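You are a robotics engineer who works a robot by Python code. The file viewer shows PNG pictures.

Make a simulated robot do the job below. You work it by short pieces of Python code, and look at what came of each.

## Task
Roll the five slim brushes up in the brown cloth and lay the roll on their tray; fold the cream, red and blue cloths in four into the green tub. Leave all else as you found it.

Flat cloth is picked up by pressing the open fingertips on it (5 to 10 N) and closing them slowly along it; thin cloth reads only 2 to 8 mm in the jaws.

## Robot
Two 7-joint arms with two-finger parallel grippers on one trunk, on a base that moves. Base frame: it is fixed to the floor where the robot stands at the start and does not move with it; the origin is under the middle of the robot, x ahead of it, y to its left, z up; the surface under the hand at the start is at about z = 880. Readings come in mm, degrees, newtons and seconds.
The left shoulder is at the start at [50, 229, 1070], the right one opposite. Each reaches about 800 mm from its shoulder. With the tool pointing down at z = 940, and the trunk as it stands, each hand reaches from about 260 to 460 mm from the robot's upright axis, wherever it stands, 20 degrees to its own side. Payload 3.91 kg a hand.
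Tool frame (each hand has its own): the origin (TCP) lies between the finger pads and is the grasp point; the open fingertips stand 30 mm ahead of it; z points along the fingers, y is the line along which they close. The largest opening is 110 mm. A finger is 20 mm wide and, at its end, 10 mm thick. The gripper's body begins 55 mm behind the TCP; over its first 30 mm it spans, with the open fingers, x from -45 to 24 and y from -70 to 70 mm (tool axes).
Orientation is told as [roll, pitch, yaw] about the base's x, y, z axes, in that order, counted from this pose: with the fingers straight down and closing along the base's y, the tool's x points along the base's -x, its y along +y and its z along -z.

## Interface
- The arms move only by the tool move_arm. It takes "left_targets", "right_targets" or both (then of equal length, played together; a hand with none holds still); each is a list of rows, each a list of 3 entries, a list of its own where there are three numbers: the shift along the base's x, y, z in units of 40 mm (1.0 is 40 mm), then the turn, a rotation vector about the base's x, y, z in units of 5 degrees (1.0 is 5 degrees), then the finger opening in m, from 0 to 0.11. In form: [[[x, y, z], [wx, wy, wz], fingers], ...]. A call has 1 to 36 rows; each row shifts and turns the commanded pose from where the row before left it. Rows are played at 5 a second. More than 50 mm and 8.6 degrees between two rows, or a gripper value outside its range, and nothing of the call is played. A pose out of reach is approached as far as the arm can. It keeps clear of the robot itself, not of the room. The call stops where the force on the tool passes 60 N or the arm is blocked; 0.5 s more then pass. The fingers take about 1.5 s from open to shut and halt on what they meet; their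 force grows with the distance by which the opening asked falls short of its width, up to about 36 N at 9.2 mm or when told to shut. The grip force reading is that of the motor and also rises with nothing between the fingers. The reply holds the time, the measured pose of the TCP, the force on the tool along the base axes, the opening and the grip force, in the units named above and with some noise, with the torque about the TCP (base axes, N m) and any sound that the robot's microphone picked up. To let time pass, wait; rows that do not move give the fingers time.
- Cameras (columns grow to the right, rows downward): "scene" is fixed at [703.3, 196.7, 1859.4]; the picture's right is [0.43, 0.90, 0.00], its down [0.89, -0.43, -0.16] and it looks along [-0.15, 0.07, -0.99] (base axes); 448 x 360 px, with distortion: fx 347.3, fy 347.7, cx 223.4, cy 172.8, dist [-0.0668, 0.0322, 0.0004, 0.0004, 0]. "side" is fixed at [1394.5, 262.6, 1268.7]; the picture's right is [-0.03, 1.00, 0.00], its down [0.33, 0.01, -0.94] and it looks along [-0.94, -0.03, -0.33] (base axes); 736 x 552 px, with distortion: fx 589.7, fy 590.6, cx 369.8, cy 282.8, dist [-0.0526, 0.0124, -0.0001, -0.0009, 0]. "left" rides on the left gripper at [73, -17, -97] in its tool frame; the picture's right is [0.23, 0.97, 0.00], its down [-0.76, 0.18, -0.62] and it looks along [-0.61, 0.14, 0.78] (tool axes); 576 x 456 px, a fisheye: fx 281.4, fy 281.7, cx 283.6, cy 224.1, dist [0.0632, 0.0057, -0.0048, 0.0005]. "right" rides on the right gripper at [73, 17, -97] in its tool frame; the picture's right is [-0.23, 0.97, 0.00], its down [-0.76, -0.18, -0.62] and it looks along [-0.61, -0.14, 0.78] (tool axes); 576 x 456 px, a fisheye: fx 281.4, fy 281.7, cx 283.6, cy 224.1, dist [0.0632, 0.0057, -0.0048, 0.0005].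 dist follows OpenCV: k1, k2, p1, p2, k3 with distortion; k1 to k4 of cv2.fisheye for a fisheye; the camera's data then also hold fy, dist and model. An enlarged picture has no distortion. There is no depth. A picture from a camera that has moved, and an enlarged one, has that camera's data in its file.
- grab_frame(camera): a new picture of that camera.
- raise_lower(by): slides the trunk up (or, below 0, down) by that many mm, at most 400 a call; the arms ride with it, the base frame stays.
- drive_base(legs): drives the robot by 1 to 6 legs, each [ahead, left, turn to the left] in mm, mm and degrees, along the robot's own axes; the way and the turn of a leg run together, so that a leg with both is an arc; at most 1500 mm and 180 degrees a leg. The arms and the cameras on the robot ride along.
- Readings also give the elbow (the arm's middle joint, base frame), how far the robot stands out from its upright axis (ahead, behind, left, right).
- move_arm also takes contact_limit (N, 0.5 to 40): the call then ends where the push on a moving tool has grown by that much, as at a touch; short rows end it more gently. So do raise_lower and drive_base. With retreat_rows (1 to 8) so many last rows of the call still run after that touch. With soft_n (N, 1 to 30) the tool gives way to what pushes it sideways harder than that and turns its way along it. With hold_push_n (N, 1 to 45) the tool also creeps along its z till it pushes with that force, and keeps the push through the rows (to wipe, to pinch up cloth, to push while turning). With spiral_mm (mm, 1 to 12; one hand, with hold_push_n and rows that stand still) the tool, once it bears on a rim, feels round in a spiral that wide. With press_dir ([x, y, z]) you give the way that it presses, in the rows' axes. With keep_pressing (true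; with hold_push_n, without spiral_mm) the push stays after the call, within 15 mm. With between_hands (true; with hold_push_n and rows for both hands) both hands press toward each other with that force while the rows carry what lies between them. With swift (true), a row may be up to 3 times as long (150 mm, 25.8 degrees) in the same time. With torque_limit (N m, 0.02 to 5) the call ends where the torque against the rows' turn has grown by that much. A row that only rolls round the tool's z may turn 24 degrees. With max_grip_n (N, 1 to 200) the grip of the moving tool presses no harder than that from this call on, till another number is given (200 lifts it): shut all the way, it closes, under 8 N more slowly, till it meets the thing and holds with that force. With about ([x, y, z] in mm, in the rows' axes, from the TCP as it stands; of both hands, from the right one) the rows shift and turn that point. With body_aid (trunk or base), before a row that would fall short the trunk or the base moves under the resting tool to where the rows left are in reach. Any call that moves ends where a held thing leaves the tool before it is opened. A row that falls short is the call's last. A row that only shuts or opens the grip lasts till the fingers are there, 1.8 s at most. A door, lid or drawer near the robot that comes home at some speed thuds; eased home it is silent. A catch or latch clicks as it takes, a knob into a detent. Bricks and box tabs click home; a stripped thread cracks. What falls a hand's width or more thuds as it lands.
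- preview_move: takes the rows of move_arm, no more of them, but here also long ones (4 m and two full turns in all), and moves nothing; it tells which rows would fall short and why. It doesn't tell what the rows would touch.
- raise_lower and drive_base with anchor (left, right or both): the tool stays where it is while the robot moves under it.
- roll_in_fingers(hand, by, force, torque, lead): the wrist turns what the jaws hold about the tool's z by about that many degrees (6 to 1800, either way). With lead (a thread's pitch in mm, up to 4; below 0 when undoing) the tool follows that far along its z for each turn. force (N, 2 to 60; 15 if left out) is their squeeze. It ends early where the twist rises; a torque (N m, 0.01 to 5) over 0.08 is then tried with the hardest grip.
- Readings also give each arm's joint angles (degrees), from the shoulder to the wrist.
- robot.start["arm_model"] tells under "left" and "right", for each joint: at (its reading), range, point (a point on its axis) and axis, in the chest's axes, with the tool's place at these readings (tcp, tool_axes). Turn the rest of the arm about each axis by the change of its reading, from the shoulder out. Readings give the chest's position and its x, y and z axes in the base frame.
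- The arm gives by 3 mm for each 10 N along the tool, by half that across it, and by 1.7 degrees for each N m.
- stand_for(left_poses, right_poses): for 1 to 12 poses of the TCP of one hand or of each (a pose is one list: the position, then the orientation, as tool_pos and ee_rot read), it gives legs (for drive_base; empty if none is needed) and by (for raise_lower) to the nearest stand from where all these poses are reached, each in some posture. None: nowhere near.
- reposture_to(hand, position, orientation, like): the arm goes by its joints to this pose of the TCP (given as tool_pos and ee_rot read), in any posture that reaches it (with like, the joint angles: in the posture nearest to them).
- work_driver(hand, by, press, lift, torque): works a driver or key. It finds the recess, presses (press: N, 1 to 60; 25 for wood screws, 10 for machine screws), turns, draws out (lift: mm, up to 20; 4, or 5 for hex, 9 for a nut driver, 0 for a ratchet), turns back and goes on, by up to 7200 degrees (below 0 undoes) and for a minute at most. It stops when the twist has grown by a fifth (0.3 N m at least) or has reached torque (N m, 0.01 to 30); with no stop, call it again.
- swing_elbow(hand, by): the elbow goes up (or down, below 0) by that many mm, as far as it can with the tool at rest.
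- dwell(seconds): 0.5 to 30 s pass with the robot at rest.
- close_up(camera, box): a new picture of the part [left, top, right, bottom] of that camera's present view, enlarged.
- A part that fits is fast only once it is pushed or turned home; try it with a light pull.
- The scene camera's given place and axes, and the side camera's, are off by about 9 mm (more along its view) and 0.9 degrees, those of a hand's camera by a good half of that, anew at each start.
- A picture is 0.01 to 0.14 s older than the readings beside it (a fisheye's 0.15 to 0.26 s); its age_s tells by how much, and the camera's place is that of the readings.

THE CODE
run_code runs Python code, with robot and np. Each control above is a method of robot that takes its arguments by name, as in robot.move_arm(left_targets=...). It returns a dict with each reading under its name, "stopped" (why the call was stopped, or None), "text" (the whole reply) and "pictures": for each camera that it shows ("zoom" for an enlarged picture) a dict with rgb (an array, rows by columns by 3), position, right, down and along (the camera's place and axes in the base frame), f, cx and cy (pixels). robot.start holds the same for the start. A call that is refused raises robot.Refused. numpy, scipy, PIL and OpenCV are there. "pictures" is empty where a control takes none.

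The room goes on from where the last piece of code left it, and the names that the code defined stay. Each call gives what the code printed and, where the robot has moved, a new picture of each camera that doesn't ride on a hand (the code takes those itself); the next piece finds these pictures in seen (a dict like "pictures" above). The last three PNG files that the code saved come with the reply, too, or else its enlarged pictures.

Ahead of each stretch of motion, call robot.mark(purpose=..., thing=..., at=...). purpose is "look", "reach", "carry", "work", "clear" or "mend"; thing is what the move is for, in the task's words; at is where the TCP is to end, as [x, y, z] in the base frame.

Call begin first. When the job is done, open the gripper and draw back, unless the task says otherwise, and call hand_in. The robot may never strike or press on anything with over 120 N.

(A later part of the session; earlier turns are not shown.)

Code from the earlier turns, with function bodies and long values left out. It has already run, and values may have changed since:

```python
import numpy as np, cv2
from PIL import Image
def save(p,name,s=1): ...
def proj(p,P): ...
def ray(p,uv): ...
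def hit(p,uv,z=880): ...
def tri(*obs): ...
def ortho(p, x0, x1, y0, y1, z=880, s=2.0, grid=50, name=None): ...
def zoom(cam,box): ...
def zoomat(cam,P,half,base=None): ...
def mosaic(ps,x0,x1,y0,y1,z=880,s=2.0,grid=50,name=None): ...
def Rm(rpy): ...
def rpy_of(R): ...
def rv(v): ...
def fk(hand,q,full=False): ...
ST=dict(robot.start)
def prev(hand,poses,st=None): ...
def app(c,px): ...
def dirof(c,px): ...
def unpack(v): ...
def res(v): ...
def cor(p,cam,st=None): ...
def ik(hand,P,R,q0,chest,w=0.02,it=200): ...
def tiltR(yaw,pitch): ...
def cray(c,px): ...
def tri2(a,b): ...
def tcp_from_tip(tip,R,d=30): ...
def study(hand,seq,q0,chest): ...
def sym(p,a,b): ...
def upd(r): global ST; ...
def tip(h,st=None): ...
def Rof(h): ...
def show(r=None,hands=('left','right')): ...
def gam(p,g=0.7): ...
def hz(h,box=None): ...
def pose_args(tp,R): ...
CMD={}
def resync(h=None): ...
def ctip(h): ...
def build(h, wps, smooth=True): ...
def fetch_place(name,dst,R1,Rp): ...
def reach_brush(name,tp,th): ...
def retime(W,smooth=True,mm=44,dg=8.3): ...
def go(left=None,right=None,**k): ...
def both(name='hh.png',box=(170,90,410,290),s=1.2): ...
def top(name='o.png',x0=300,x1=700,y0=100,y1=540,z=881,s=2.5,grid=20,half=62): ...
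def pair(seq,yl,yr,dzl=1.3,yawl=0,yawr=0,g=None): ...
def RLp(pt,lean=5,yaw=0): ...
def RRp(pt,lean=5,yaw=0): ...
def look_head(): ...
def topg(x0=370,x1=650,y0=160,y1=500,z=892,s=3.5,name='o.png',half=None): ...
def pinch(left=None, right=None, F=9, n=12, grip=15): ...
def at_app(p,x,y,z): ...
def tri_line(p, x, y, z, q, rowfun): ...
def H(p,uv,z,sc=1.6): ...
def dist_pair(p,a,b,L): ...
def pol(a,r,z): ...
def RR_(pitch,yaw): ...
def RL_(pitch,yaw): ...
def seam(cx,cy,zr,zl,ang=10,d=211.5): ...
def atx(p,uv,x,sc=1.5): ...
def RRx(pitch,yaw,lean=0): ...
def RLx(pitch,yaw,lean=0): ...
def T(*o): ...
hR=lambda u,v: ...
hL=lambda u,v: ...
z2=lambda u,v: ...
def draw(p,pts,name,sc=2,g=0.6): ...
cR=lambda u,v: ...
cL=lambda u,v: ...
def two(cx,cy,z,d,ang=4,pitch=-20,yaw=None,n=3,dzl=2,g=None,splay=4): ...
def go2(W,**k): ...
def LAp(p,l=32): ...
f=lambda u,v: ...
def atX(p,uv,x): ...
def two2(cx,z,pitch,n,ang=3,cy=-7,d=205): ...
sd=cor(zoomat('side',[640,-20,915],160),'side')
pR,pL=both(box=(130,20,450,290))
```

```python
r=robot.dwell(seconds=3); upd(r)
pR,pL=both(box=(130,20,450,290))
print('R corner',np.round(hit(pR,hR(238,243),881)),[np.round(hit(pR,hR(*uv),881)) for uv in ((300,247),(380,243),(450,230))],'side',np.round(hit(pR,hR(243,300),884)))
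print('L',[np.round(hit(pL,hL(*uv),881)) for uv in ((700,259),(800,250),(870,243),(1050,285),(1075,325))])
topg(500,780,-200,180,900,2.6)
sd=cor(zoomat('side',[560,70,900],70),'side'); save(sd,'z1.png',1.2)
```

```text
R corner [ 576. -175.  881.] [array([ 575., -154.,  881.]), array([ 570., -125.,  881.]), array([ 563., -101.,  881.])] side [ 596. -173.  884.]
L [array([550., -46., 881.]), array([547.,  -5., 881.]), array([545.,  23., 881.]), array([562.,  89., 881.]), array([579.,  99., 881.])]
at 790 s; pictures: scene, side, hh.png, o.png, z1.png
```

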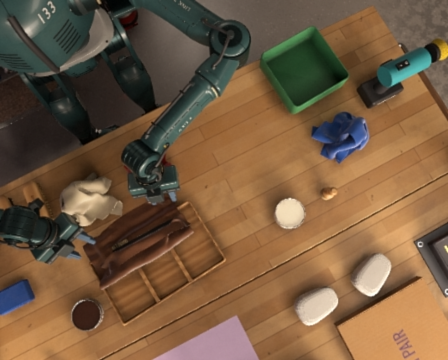

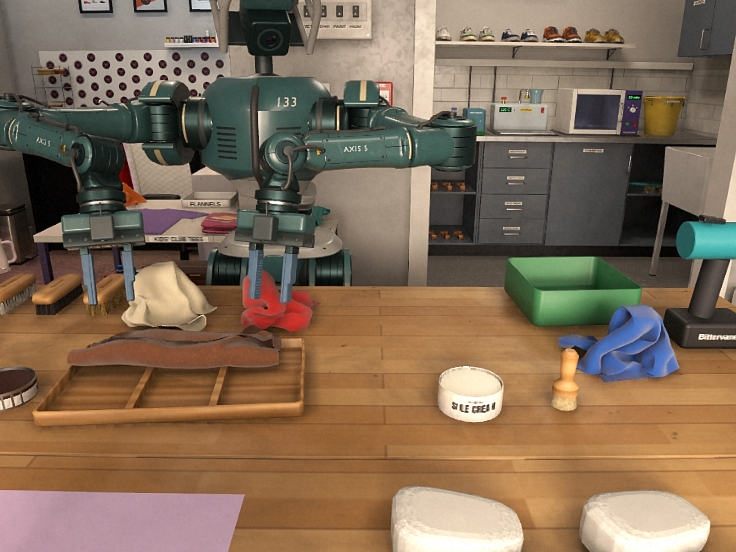

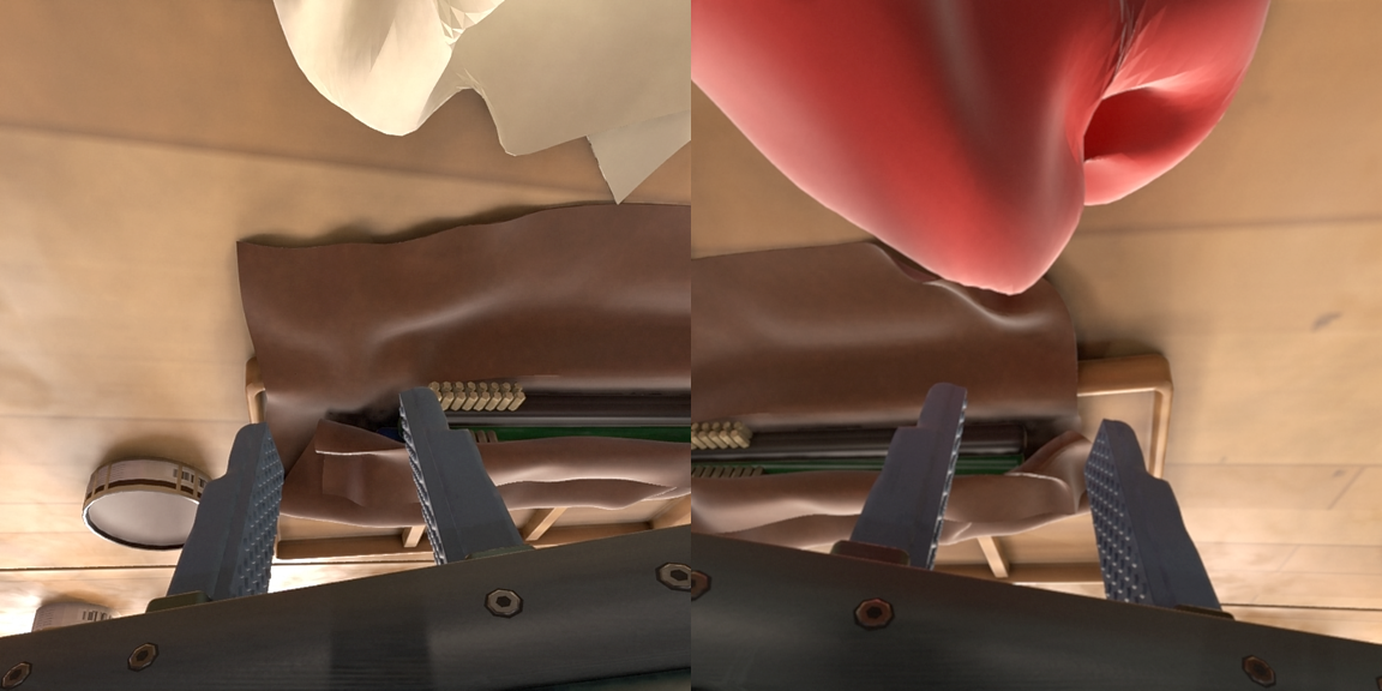

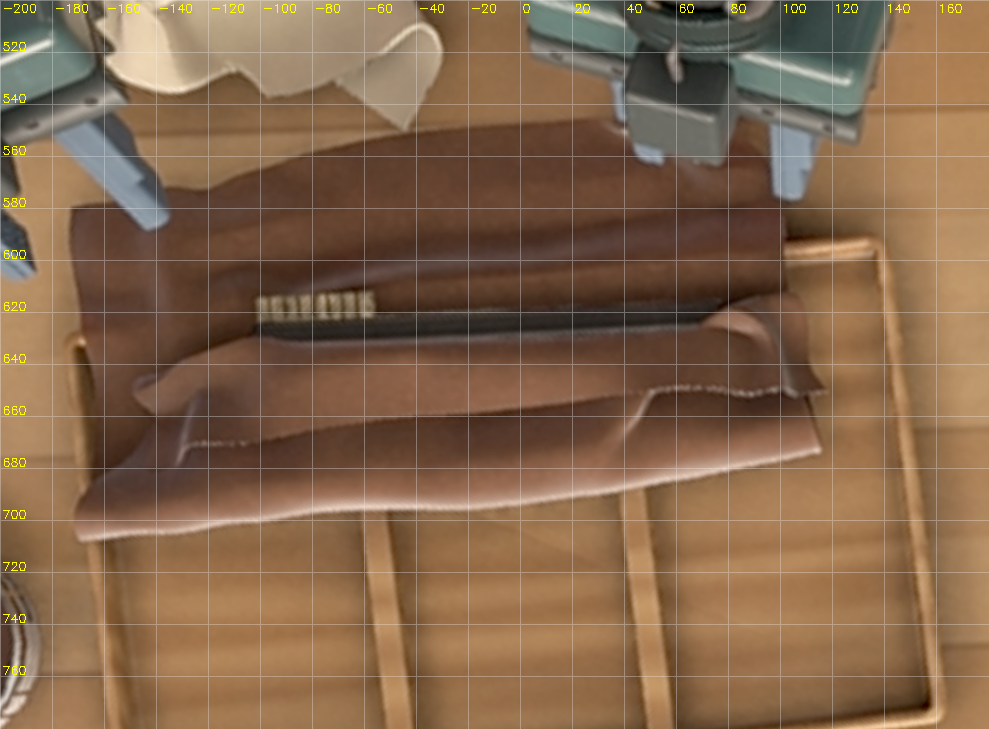

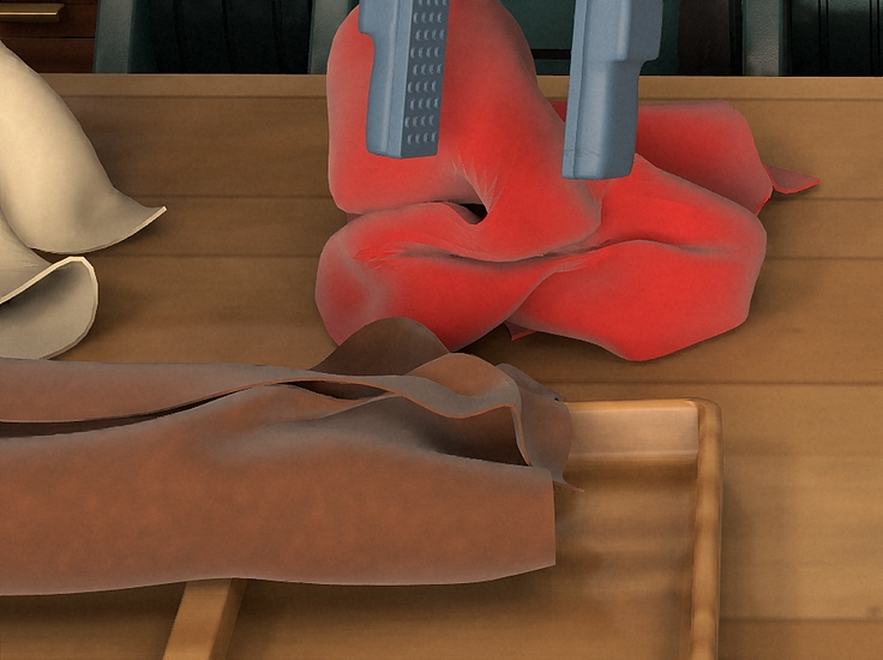

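```python
sd=cor(zoomat('side',[655,-20,920],150),'side'); Image.fromarray(gam(sd,0.65)).resize((1472,1100),Image.LANCZOS).crop((0,350,1472,750)).save('z1.png')
g=lambda u,v:(u/2,(v+350)/2)
```

```text
at 790 s; pictures: z1.png
```

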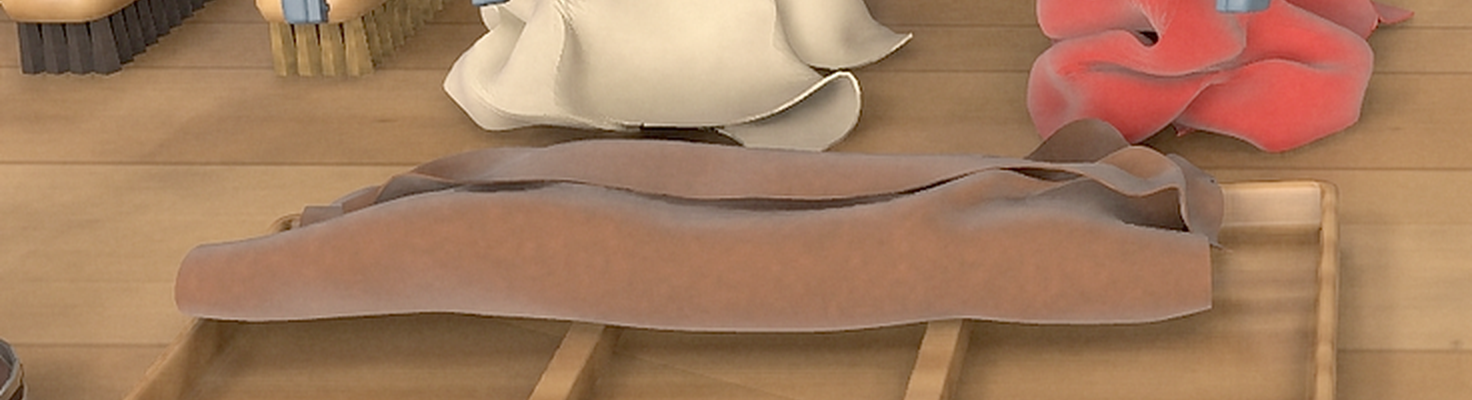

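```python
for uv,x in (((385,188),671),((460,184),669),((540,180),665),((640,192),662),((740,199),659),((850,196),657),((940,182),655),((1020,168),652),((1090,174),651),((1140,194),652),((1180,190),652)):
    print('edge',atX(sd,g(*uv),x))
for uv,x in (((460,193),675),((560,182),672),((740,209),668),((850,208),667),((1000,170),660),((1080,182),660),((1170,230),660)):
    print('hump',atX(sd,g(*uv),x))
for uv,x in (((480,150),634),((640,140),632),((800,150),632),((1000,160),629)):
    print('loop',atX(sd,g(*uv),x))
```

```text
edge [ 671. -120.  928.]
edge [669. -99. 929.]
edge [665. -77. 929.]
edge [662. -50. 924.]
edge [659. -22. 921.]
edge [657.   9. 922.]
edge [655.  35. 926.]
edge [652.  58. 930.]
edge [651.  78. 928.]
edge [652.  93. 922.]
edge [652. 104. 924.]
hump [675. -96. 929.]
hump [672. -68. 932.]
hump [668. -19. 923.]
hump [667.  12. 923.]
hump [660.  54. 933.]
hump [660.  77. 929.]
hump [660. 103. 915.]
loop [ 634. -109.  924.]
loop [632. -61. 927.]
loop [632. -13. 925.]
loop [629.  46. 921.]
at 790 s; pictures: none, as the robot has not moved
```

```python
robot.mark(purpose='work',thing='brown cloth: brush the hem back',at=[606,-124,945])
resync(); CMD['right'][2]=41; CMD['left'][2]=41
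RA=RR_(-9,6); LA=rv([-6,0,0])@RR_(-6,2)
r=go(right=[([660,-126,955],RA,6,4),([690,-122,940],RA,3,2),([688,-122,918],RA,3,2)],
     left=[([645,76,955],LA,44,4),([672,76,940],LA,44,2),([671,76,921],LA,44,2)])
r=go(right=[([665,-123,921],RA,3,3),([640,-124,928],RA,3,3)],
     left=[([652,76,922],LA,44,3),([634,76,926],LA,44,3)],smooth=False)
sd=cor(zoomat('side',[655,-20,920],150),'side'); save(sd,'z1.png',1.5)
pR,pL=both(box=(130,60,450,300))
```

```text
t 792.3 stopped: None {}
  left tip [670.4  76.1 921.6] rot [-6.1, -5.7, 2.7] F [-0.7, 1.4, 2.1] gap 43.9 grip 0.0 q [ 84  11 -85  47  84 -81  39]
  right tip [ 687.9 -122.7  917.9] rot [-0.2, -9.0, 6.1] F [0.5, -0.2, 0.2] gap 3.4 grip 0.0 q [ 89  12 -97  46  90 -76  29]
t 794.0 stopped: None {}
  left tip [634.5  76.2 926. ] rot [-6.0, -5.8, 2.7] F [-0.5, 1.2, -0.3] gap 43.9 grip 0.0 q [ 85  18 -87  64  85 -81  48]
  right tip [ 640.9 -124.9  927.7] rot [-0.3, -9.1, 6.1] F [-0.1, -0.4, -0.3] gap 3.4 grip 0.0 q [ 91  21 -98  67  88 -77  41]
at 794 s; pictures: scene, side, z1.png, hh.png
```

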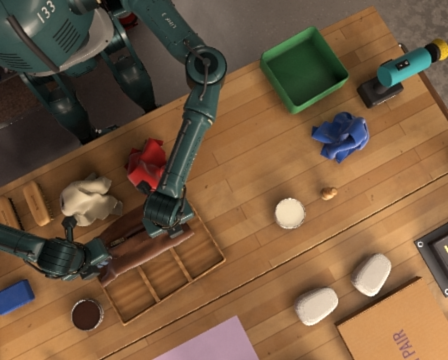

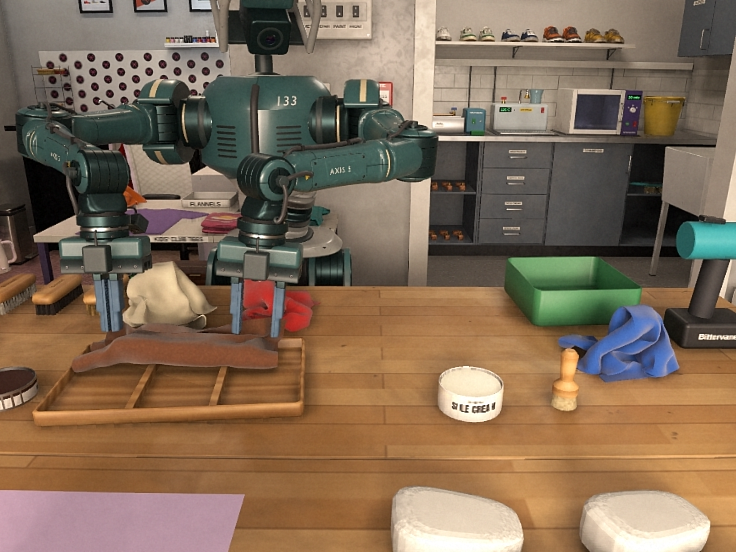

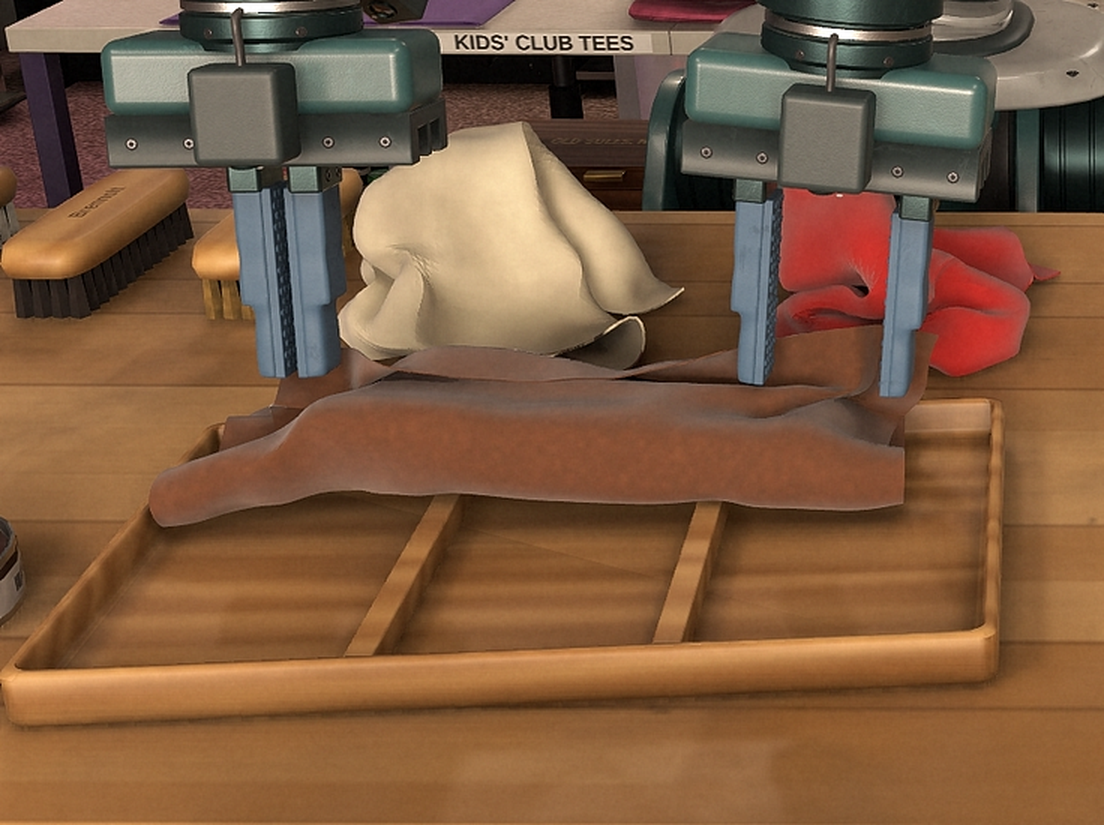

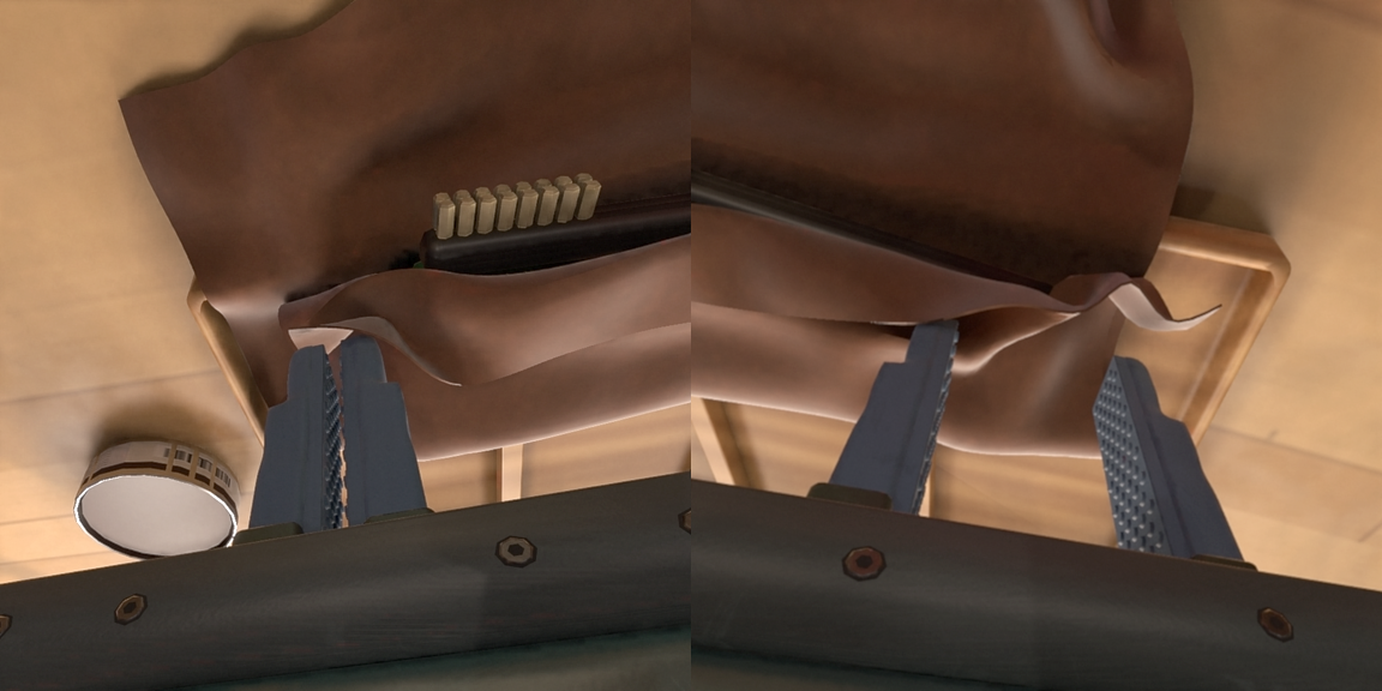

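```python
r=go(right=[([620,-118,926],RA,3,2),([606,-112,918],RA,3,2)],
     left=[([618,58,926],LA,44,2),([604,42,918],LA,44,2)],smooth=False)
robot.mark(purpose='reach',thing='near corners of the brown cloth',at=[585,-145,975])
r=go(right=[([596,-120,935],RR_(-12,10),20,2),([590,-148,950],RR_(-20,18),40,3)],left=[([590,48,935],RR_(-8,0),44,2),([570,72,950],RR_(-14,-10),44,3)])
sd=cor(zoomat('side',[640,-20,915],160),'side'); save(sd,'z1.png',1.5)
pR,pL=both(box=(130,20,450,290))
topg(500,780,-200,180,900,2.6)
```

```text
t 795.2 stopped: None {}
  left tip [603.6  41.5 917.6] rot [-5.9, -5.8, 2.7] F [-0.3, 1.2, 0.0] gap 43.9 grip 0.0 q [ 85  17 -88  71  83 -81  57]
  right tip [ 606.5 -112.9  918.6] rot [-0.2, -9.0, 6.1] F [0.4, -0.7, -0.5] gap 3.4 grip 0.1 q [  93   24 -101   78   88  -75   49]
t 796.8 stopped: None {}
  left tip [569.8  71.5 949.6] rot [-0.1, -14.1, -10.0] F [-0.3, 1.0, 0.1] gap 43.9 grip 0.0 q [ 89  27 -90  92  77 -81  56]
  right tip [ 589.9 -148.4  949.7] rot [0.1, -20.0, 18.0] F [0.0, -0.6, -0.3] gap 39.8 grip 0.0 q [  95   39 -100   97   80  -68   43]
at 797 s; pictures: scene, side, z1.png, hh.png, o.png
```

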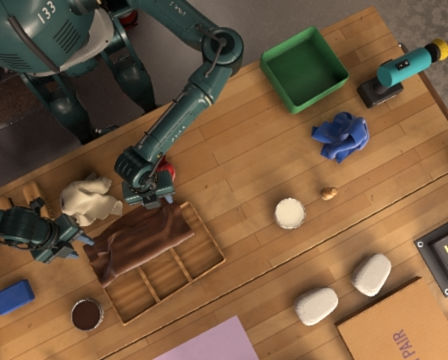

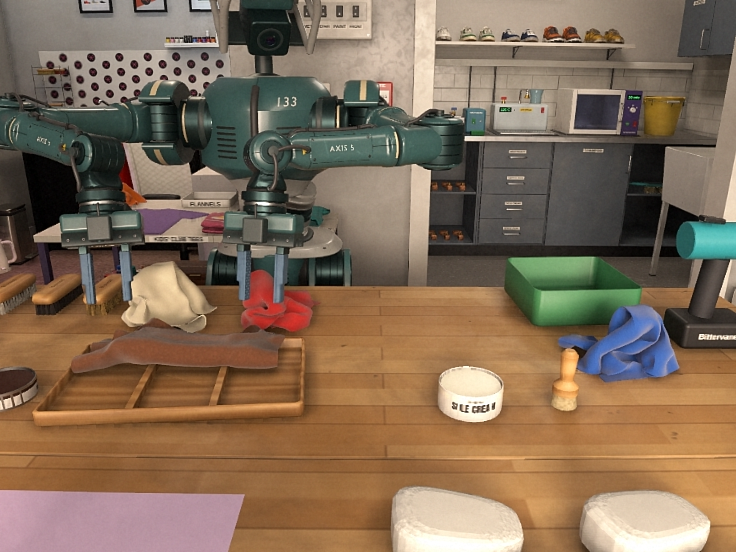

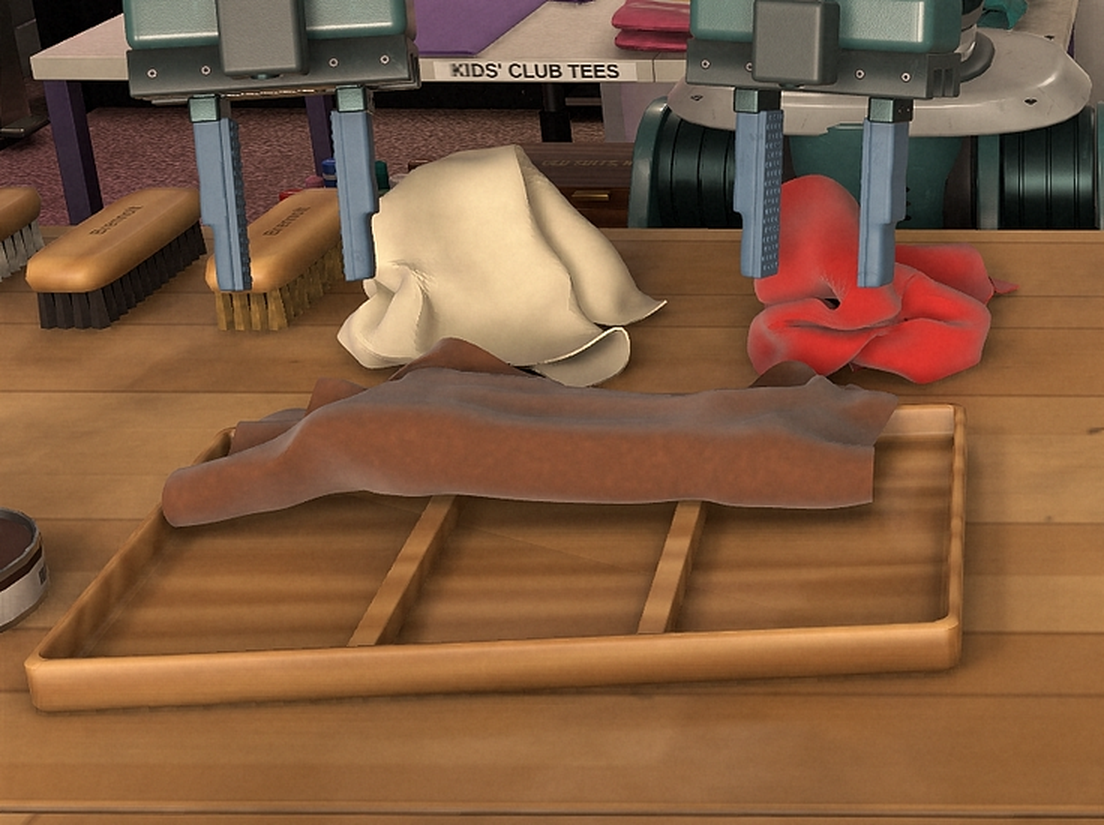

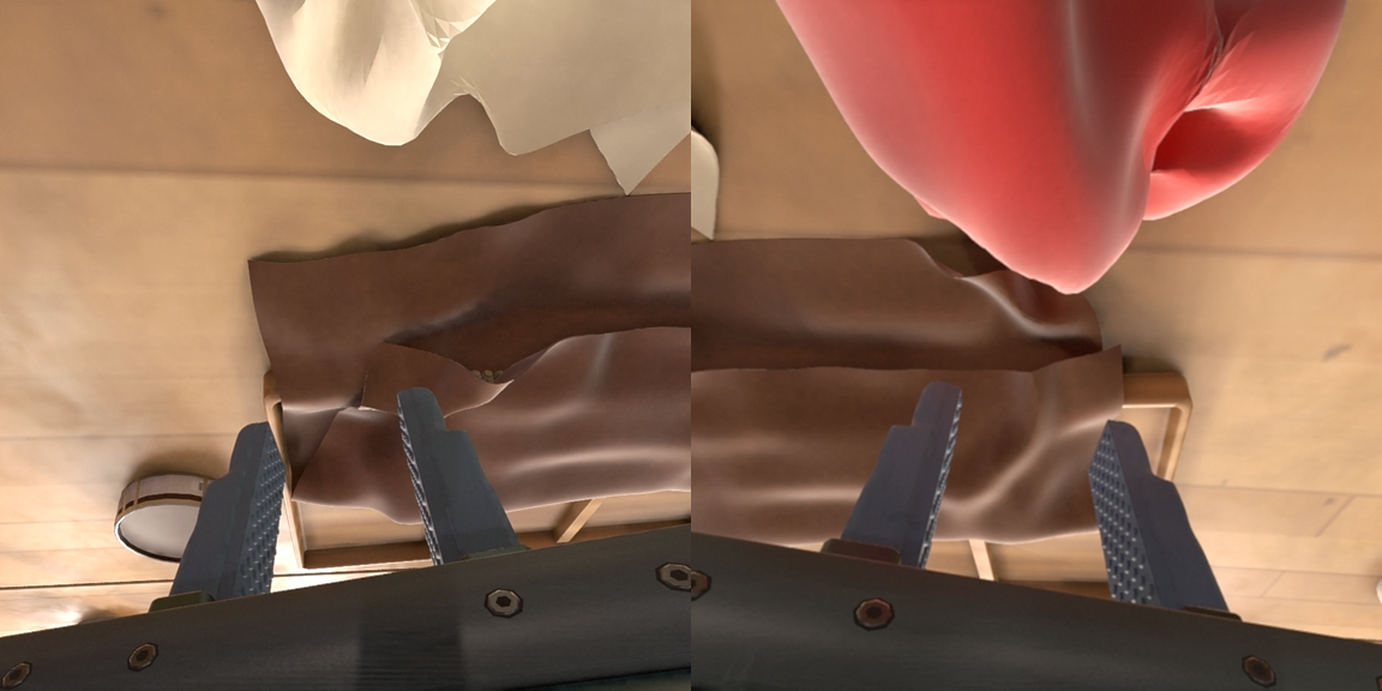

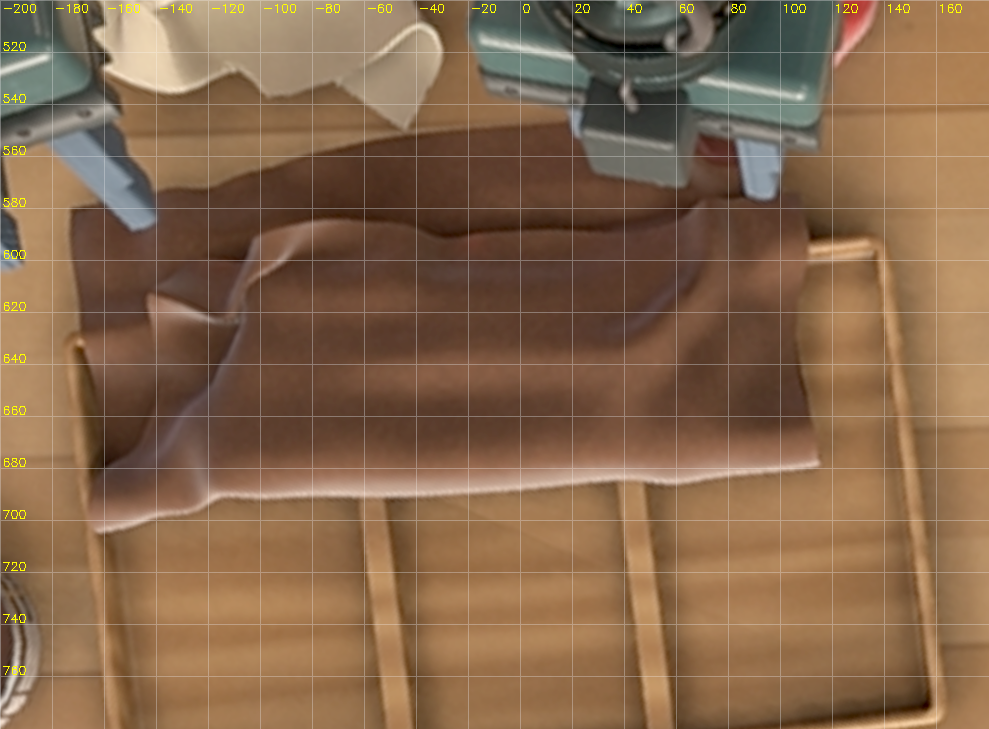

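```python
for uv in ((560,345),(600,335),(650,328),(688,327)):
    print('R',[np.round(hit(pR,hR(*uv),z)) for z in (895,902,909)])
for uv in ((695,371),(760,369),(850,367),(950,368),(1030,372),(1120,345)):
    print('L',[np.round(hit(pL,hL(*uv),z)) for z in (895,902,909)])
print('tail L',[np.round(hit(pL,hL(*uv),881)) for uv in ((700,243),(800,238),(900,237))])
```

```text
R [array([599., -46., 895.]), array([593., -52., 902.]), array([588., -58., 909.])]
R [array([593., -31., 895.]), array([588., -38., 902.]), array([583., -44., 909.])]
R [array([589., -11., 895.]), array([584., -18., 902.]), array([579., -26., 909.])]
R [array([588.,   6., 895.]), array([583.,  -2., 902.]), array([578., -10., 909.])]
L [array([600., -76., 895.]), array([594., -69., 902.]), array([589., -63., 909.])]
L [array([596., -46., 895.]), array([591., -41., 902.]), array([585., -36., 909.])]
L [array([592.,  -6., 895.]), array([587.,  -2., 902.]), array([581.,   1., 909.])]
L [array([589.,  37., 895.]), array([584.,  38., 902.]), array([579.,  40., 909.])]
L [array([588.,  70., 895.]), array([583.,  70., 902.]), array([578.,  70., 909.])]
L [array([573., 104., 895.]), array([568., 103., 902.]), array([564., 102., 909.])]
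tail L [array([552., -56., 881.]), array([547., -17., 881.]), array([545.,  20., 881.])]
at 797 s; pictures: none, as the robot has not moved
```

```python
robot.mark(purpose='work',thing='brushes: push the heap forward inside the fold',at=[618,-20,932])
resync(); CMD['right'][2]=40; CMD['left'][2]=44
RA=RRx(-3,7,2)
r=go(right=[([578,-70,955],RR_(-8,65),10,6),([568,-20,935],RRx(-10,7,2),0,4),([570,-20,892],RRx(-10,7,2),0,3)],
     left=[([572,125,960],rv([-12,0,0])@RR_(-12,-10),44,5),(None,None,44,8)])
r=go(right=[([582,-20,894],RRx(-9,7,2),0,2),([592,-20,899],RRx(-7,7,2),0,2),([600,-20,902],RA,0,2),([609,-20,902],RA,0,2)],smooth=False)
pR=hz('right',(150,60,430,320)); Image.fromarray(gam(pR,0.65)).resize((864,864),Image.LANCZOS).save('hh.png')
sd=cor(zoomat('side',[640,-20,915],160),'side'); save(sd,'z1.png',1.5)
```

```text
t 800.4 stopped: None {}
  left tip [572.3 125.4 960.1] rot [-12.3, -13.7, -7.2] F [-0.9, 1.1, 0.1] gap 43.9 grip 0.1 q [ 85  40 -84  95  85 -75  46]
  right tip [570.7 -19.8 892. ] rot [-10.2, -1.9, 97.4] F [0.2, -0.4, 0.1] gap 0.0 grip 27.8 q [  90   14 -102   80   84  -71  -29]
t 802.4 stopped: None {}
  right tip [609.5 -19.5 901.9] rot [-3.2, -2.1, 97.2] F [-0.1, -0.3, -0.1] gap 0.0 grip 27.8 q [ 89   6 -99  58  93 -78 -45]
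at 803 s; pictures: scene, side, hh.png, z1.png
```

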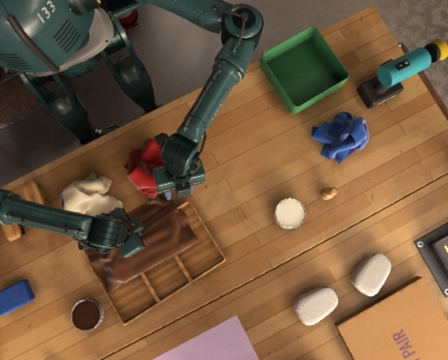

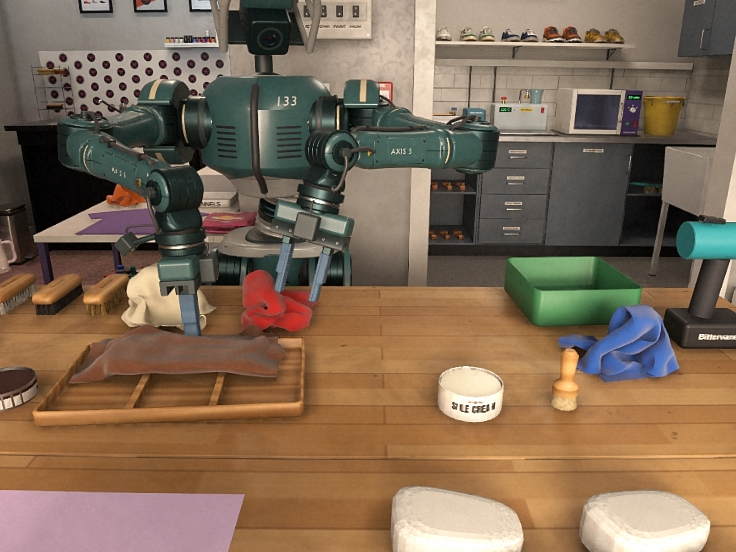

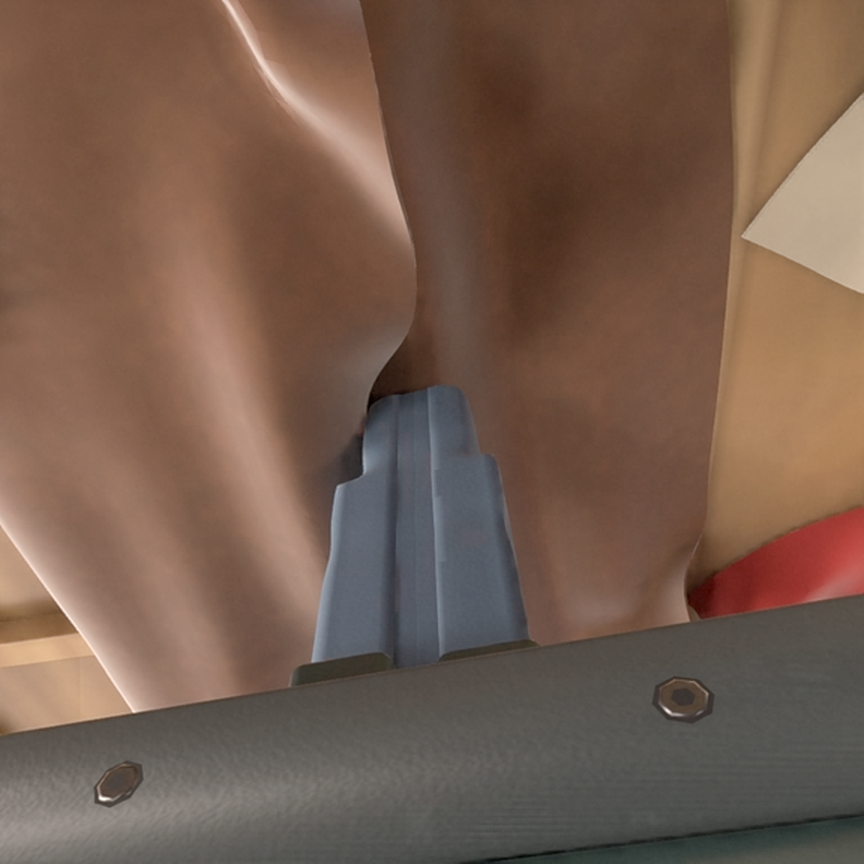

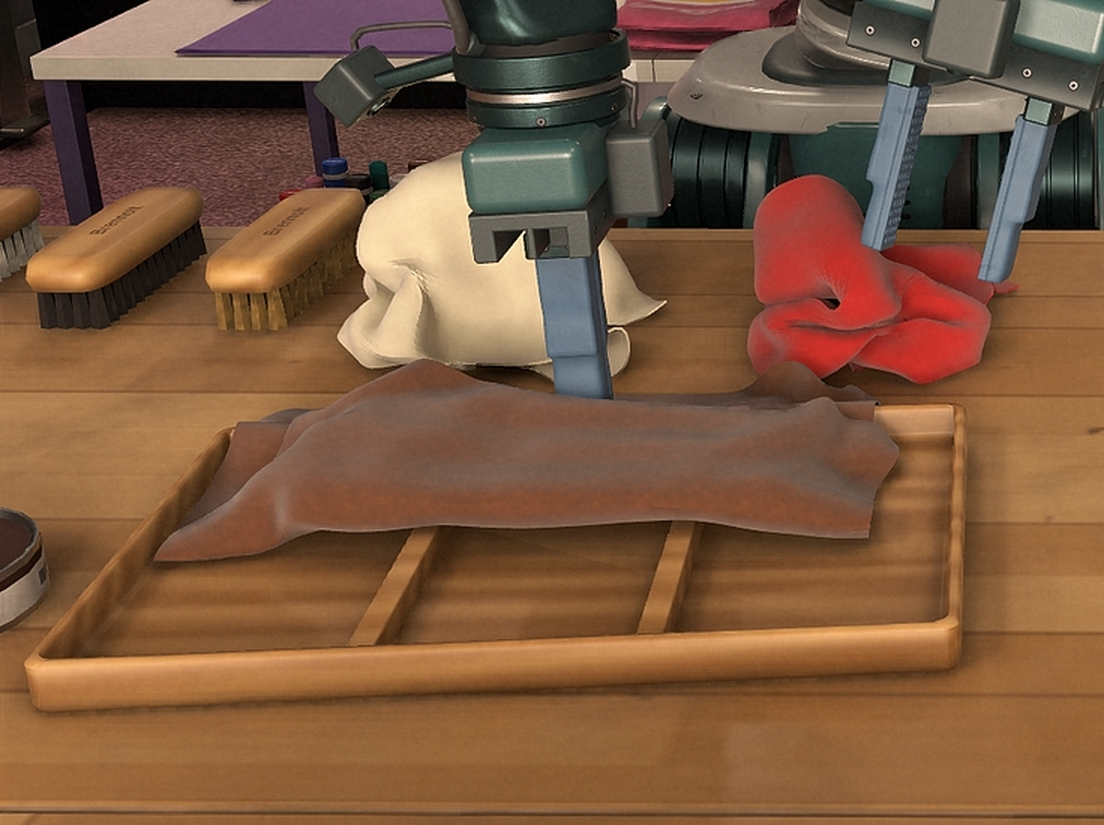

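```python
RB=RRx(-1,7,2)
r=go(right=[([618,-19,902],RB,0,2),([618,-19,898],RB,0,2)],smooth=False)
print(ST['right_contact_force'])
W=[([618+3.3*i*0.993,-19+3.3*i*0.12,898+0.06*i],RB,6.6*i,1) for i in range(1,6)]
r=go(right=W,smooth=False)
pR=hz('right',(150,60,430,320)); Image.fromarray(gam(pR,0.65)).resize((864,864),Image.LANCZOS).save('hh.png')
sd=cor(zoomat('side',[660,-20,915],160),'side'); save(sd,'z1.png',1.5)
topg(500,780,-200,180,900,2.6)
```

```text
t 803.9 stopped: None {}
  right tip [618.7 -18.5 899.3] rot [-1.1, -1.9, 97.0] F [-0.4, -0.5, 4.3] gap 0.0 grip 28.1 q [ 88   3 -98  50  94 -80 -50]
[-0.4, -0.5, 4.3]
t 805.2 stopped: None {}
  right tip [634.7 -17.  899.5] rot [-1.0, -1.8, 97.0] F [-0.8, -0.8, 1.9] gap 33.0 grip 0.0 q [ 87  -1 -97  41  94 -81 -55]
at 805 s; pictures: scene, side, hh.png, z1.png, o.png
```

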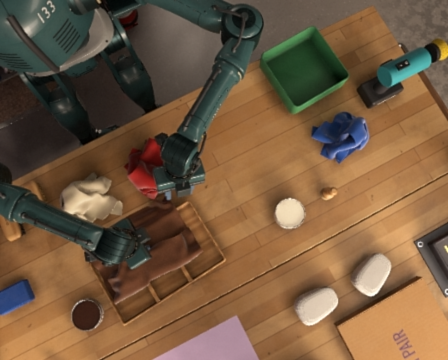

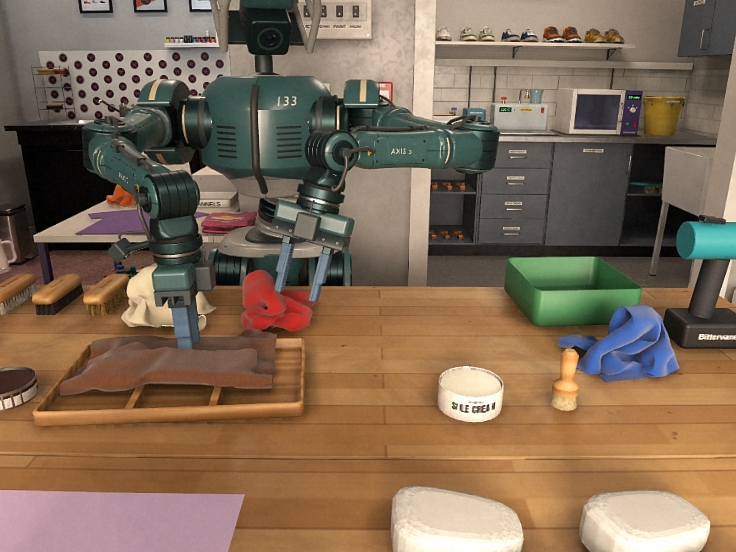

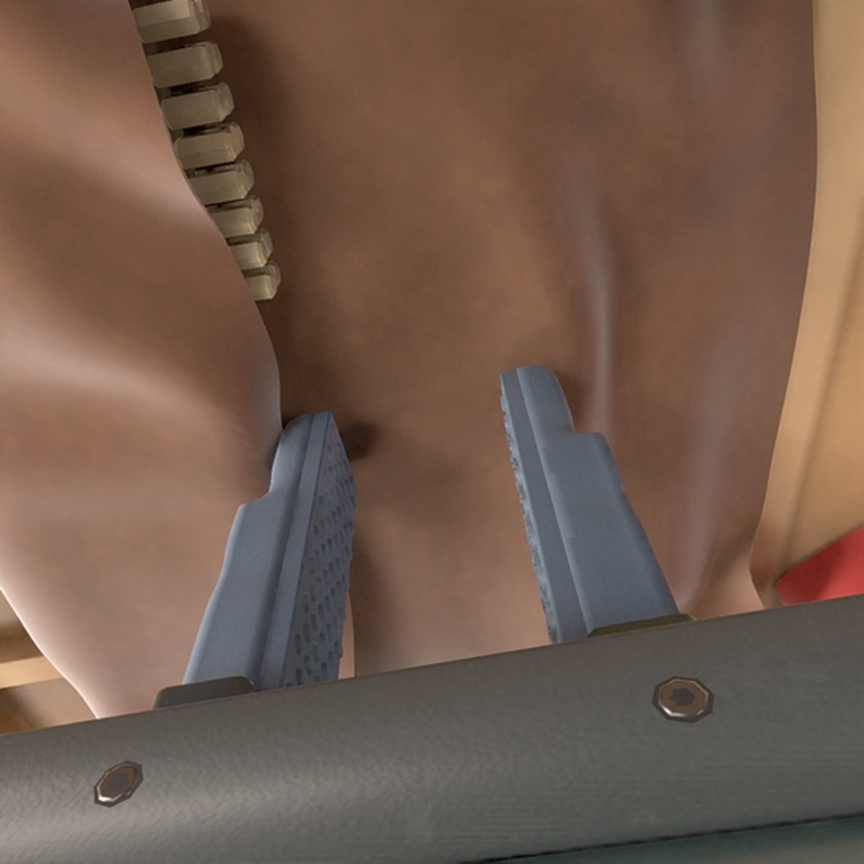

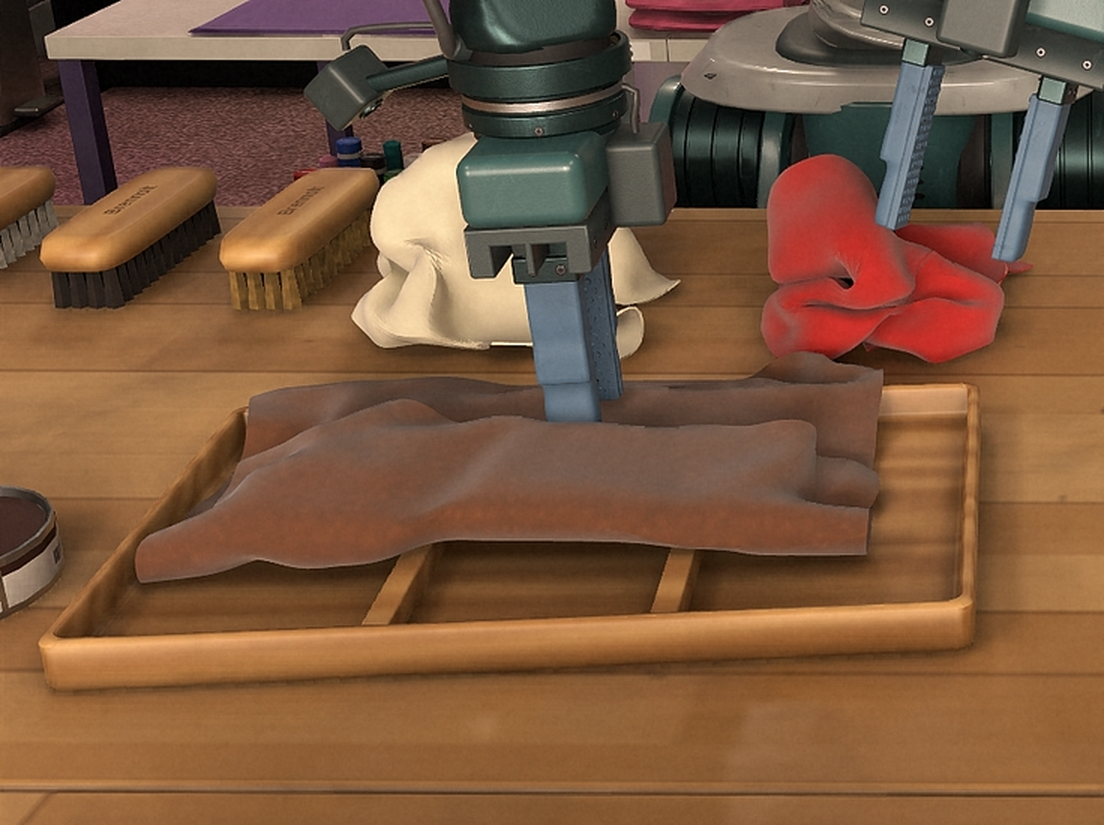

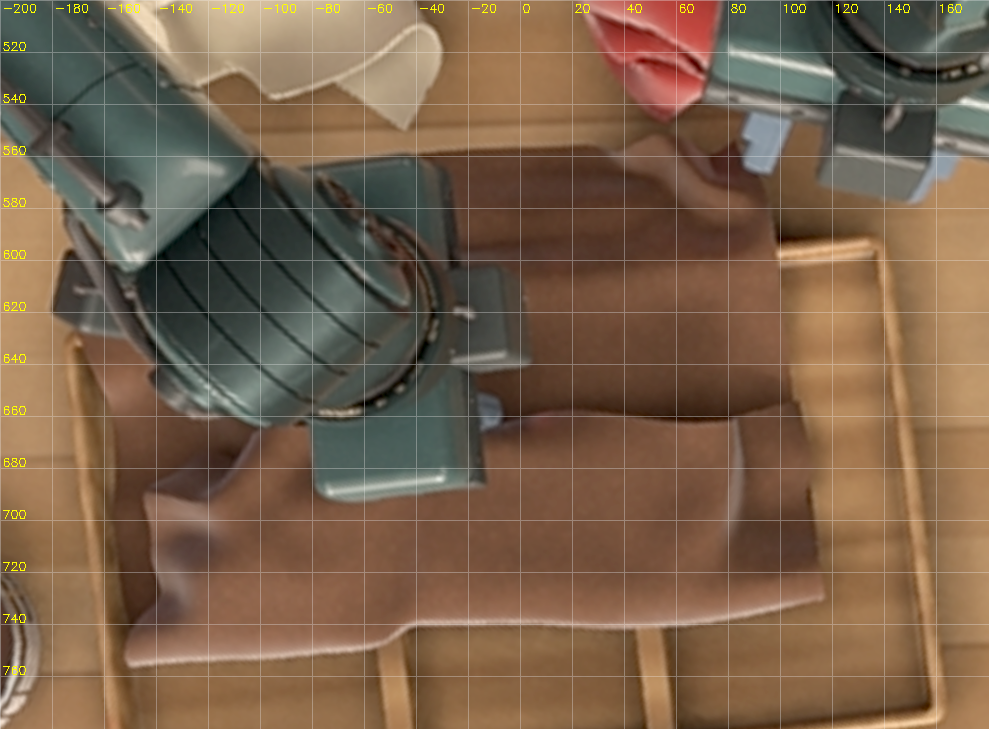

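```python
robot.mark(purpose='reach',thing='near corners of the brown cloth',at=[585,-148,975])
resync(); CMD['right'][2]=33; CMD['left'][2]=44
r=go(right=[([632,-19,925],RB,31,2),([612,-85,948],RR_(-6,62),36,4),([594,-148,942],RR_(-20,16),40,6)],
     left=[(None,None,44,5),([574,70,945],RR_(-14,-8),44,7)])
pR,pL=both(box=(130,40,450,290))
topg(500,780,-200,180,885,2.6)
sd=cor(zoomat('side',[575,65,895],60),'side'); save(sd,'z1.png',1.2)
```

```text
t 808.7 stopped: None {}
  left tip [573.8  70.1 945.3] rot [0.1, -13.8, -7.8] F [-0.5, 1.0, -0.3] gap 43.9 grip 0.0 q [ 88  26 -90  90  77 -82  58]
  right tip [ 595.1 -148.3  940.6] rot [-0.3, -19.9, 16.1] F [0.0, -0.2, 0.1] gap 38.9 grip 0.0 q [  95   37 -101   96   79  -67   45]
at 809 s; pictures: scene, side, hh.png, o.png, z1.png
```

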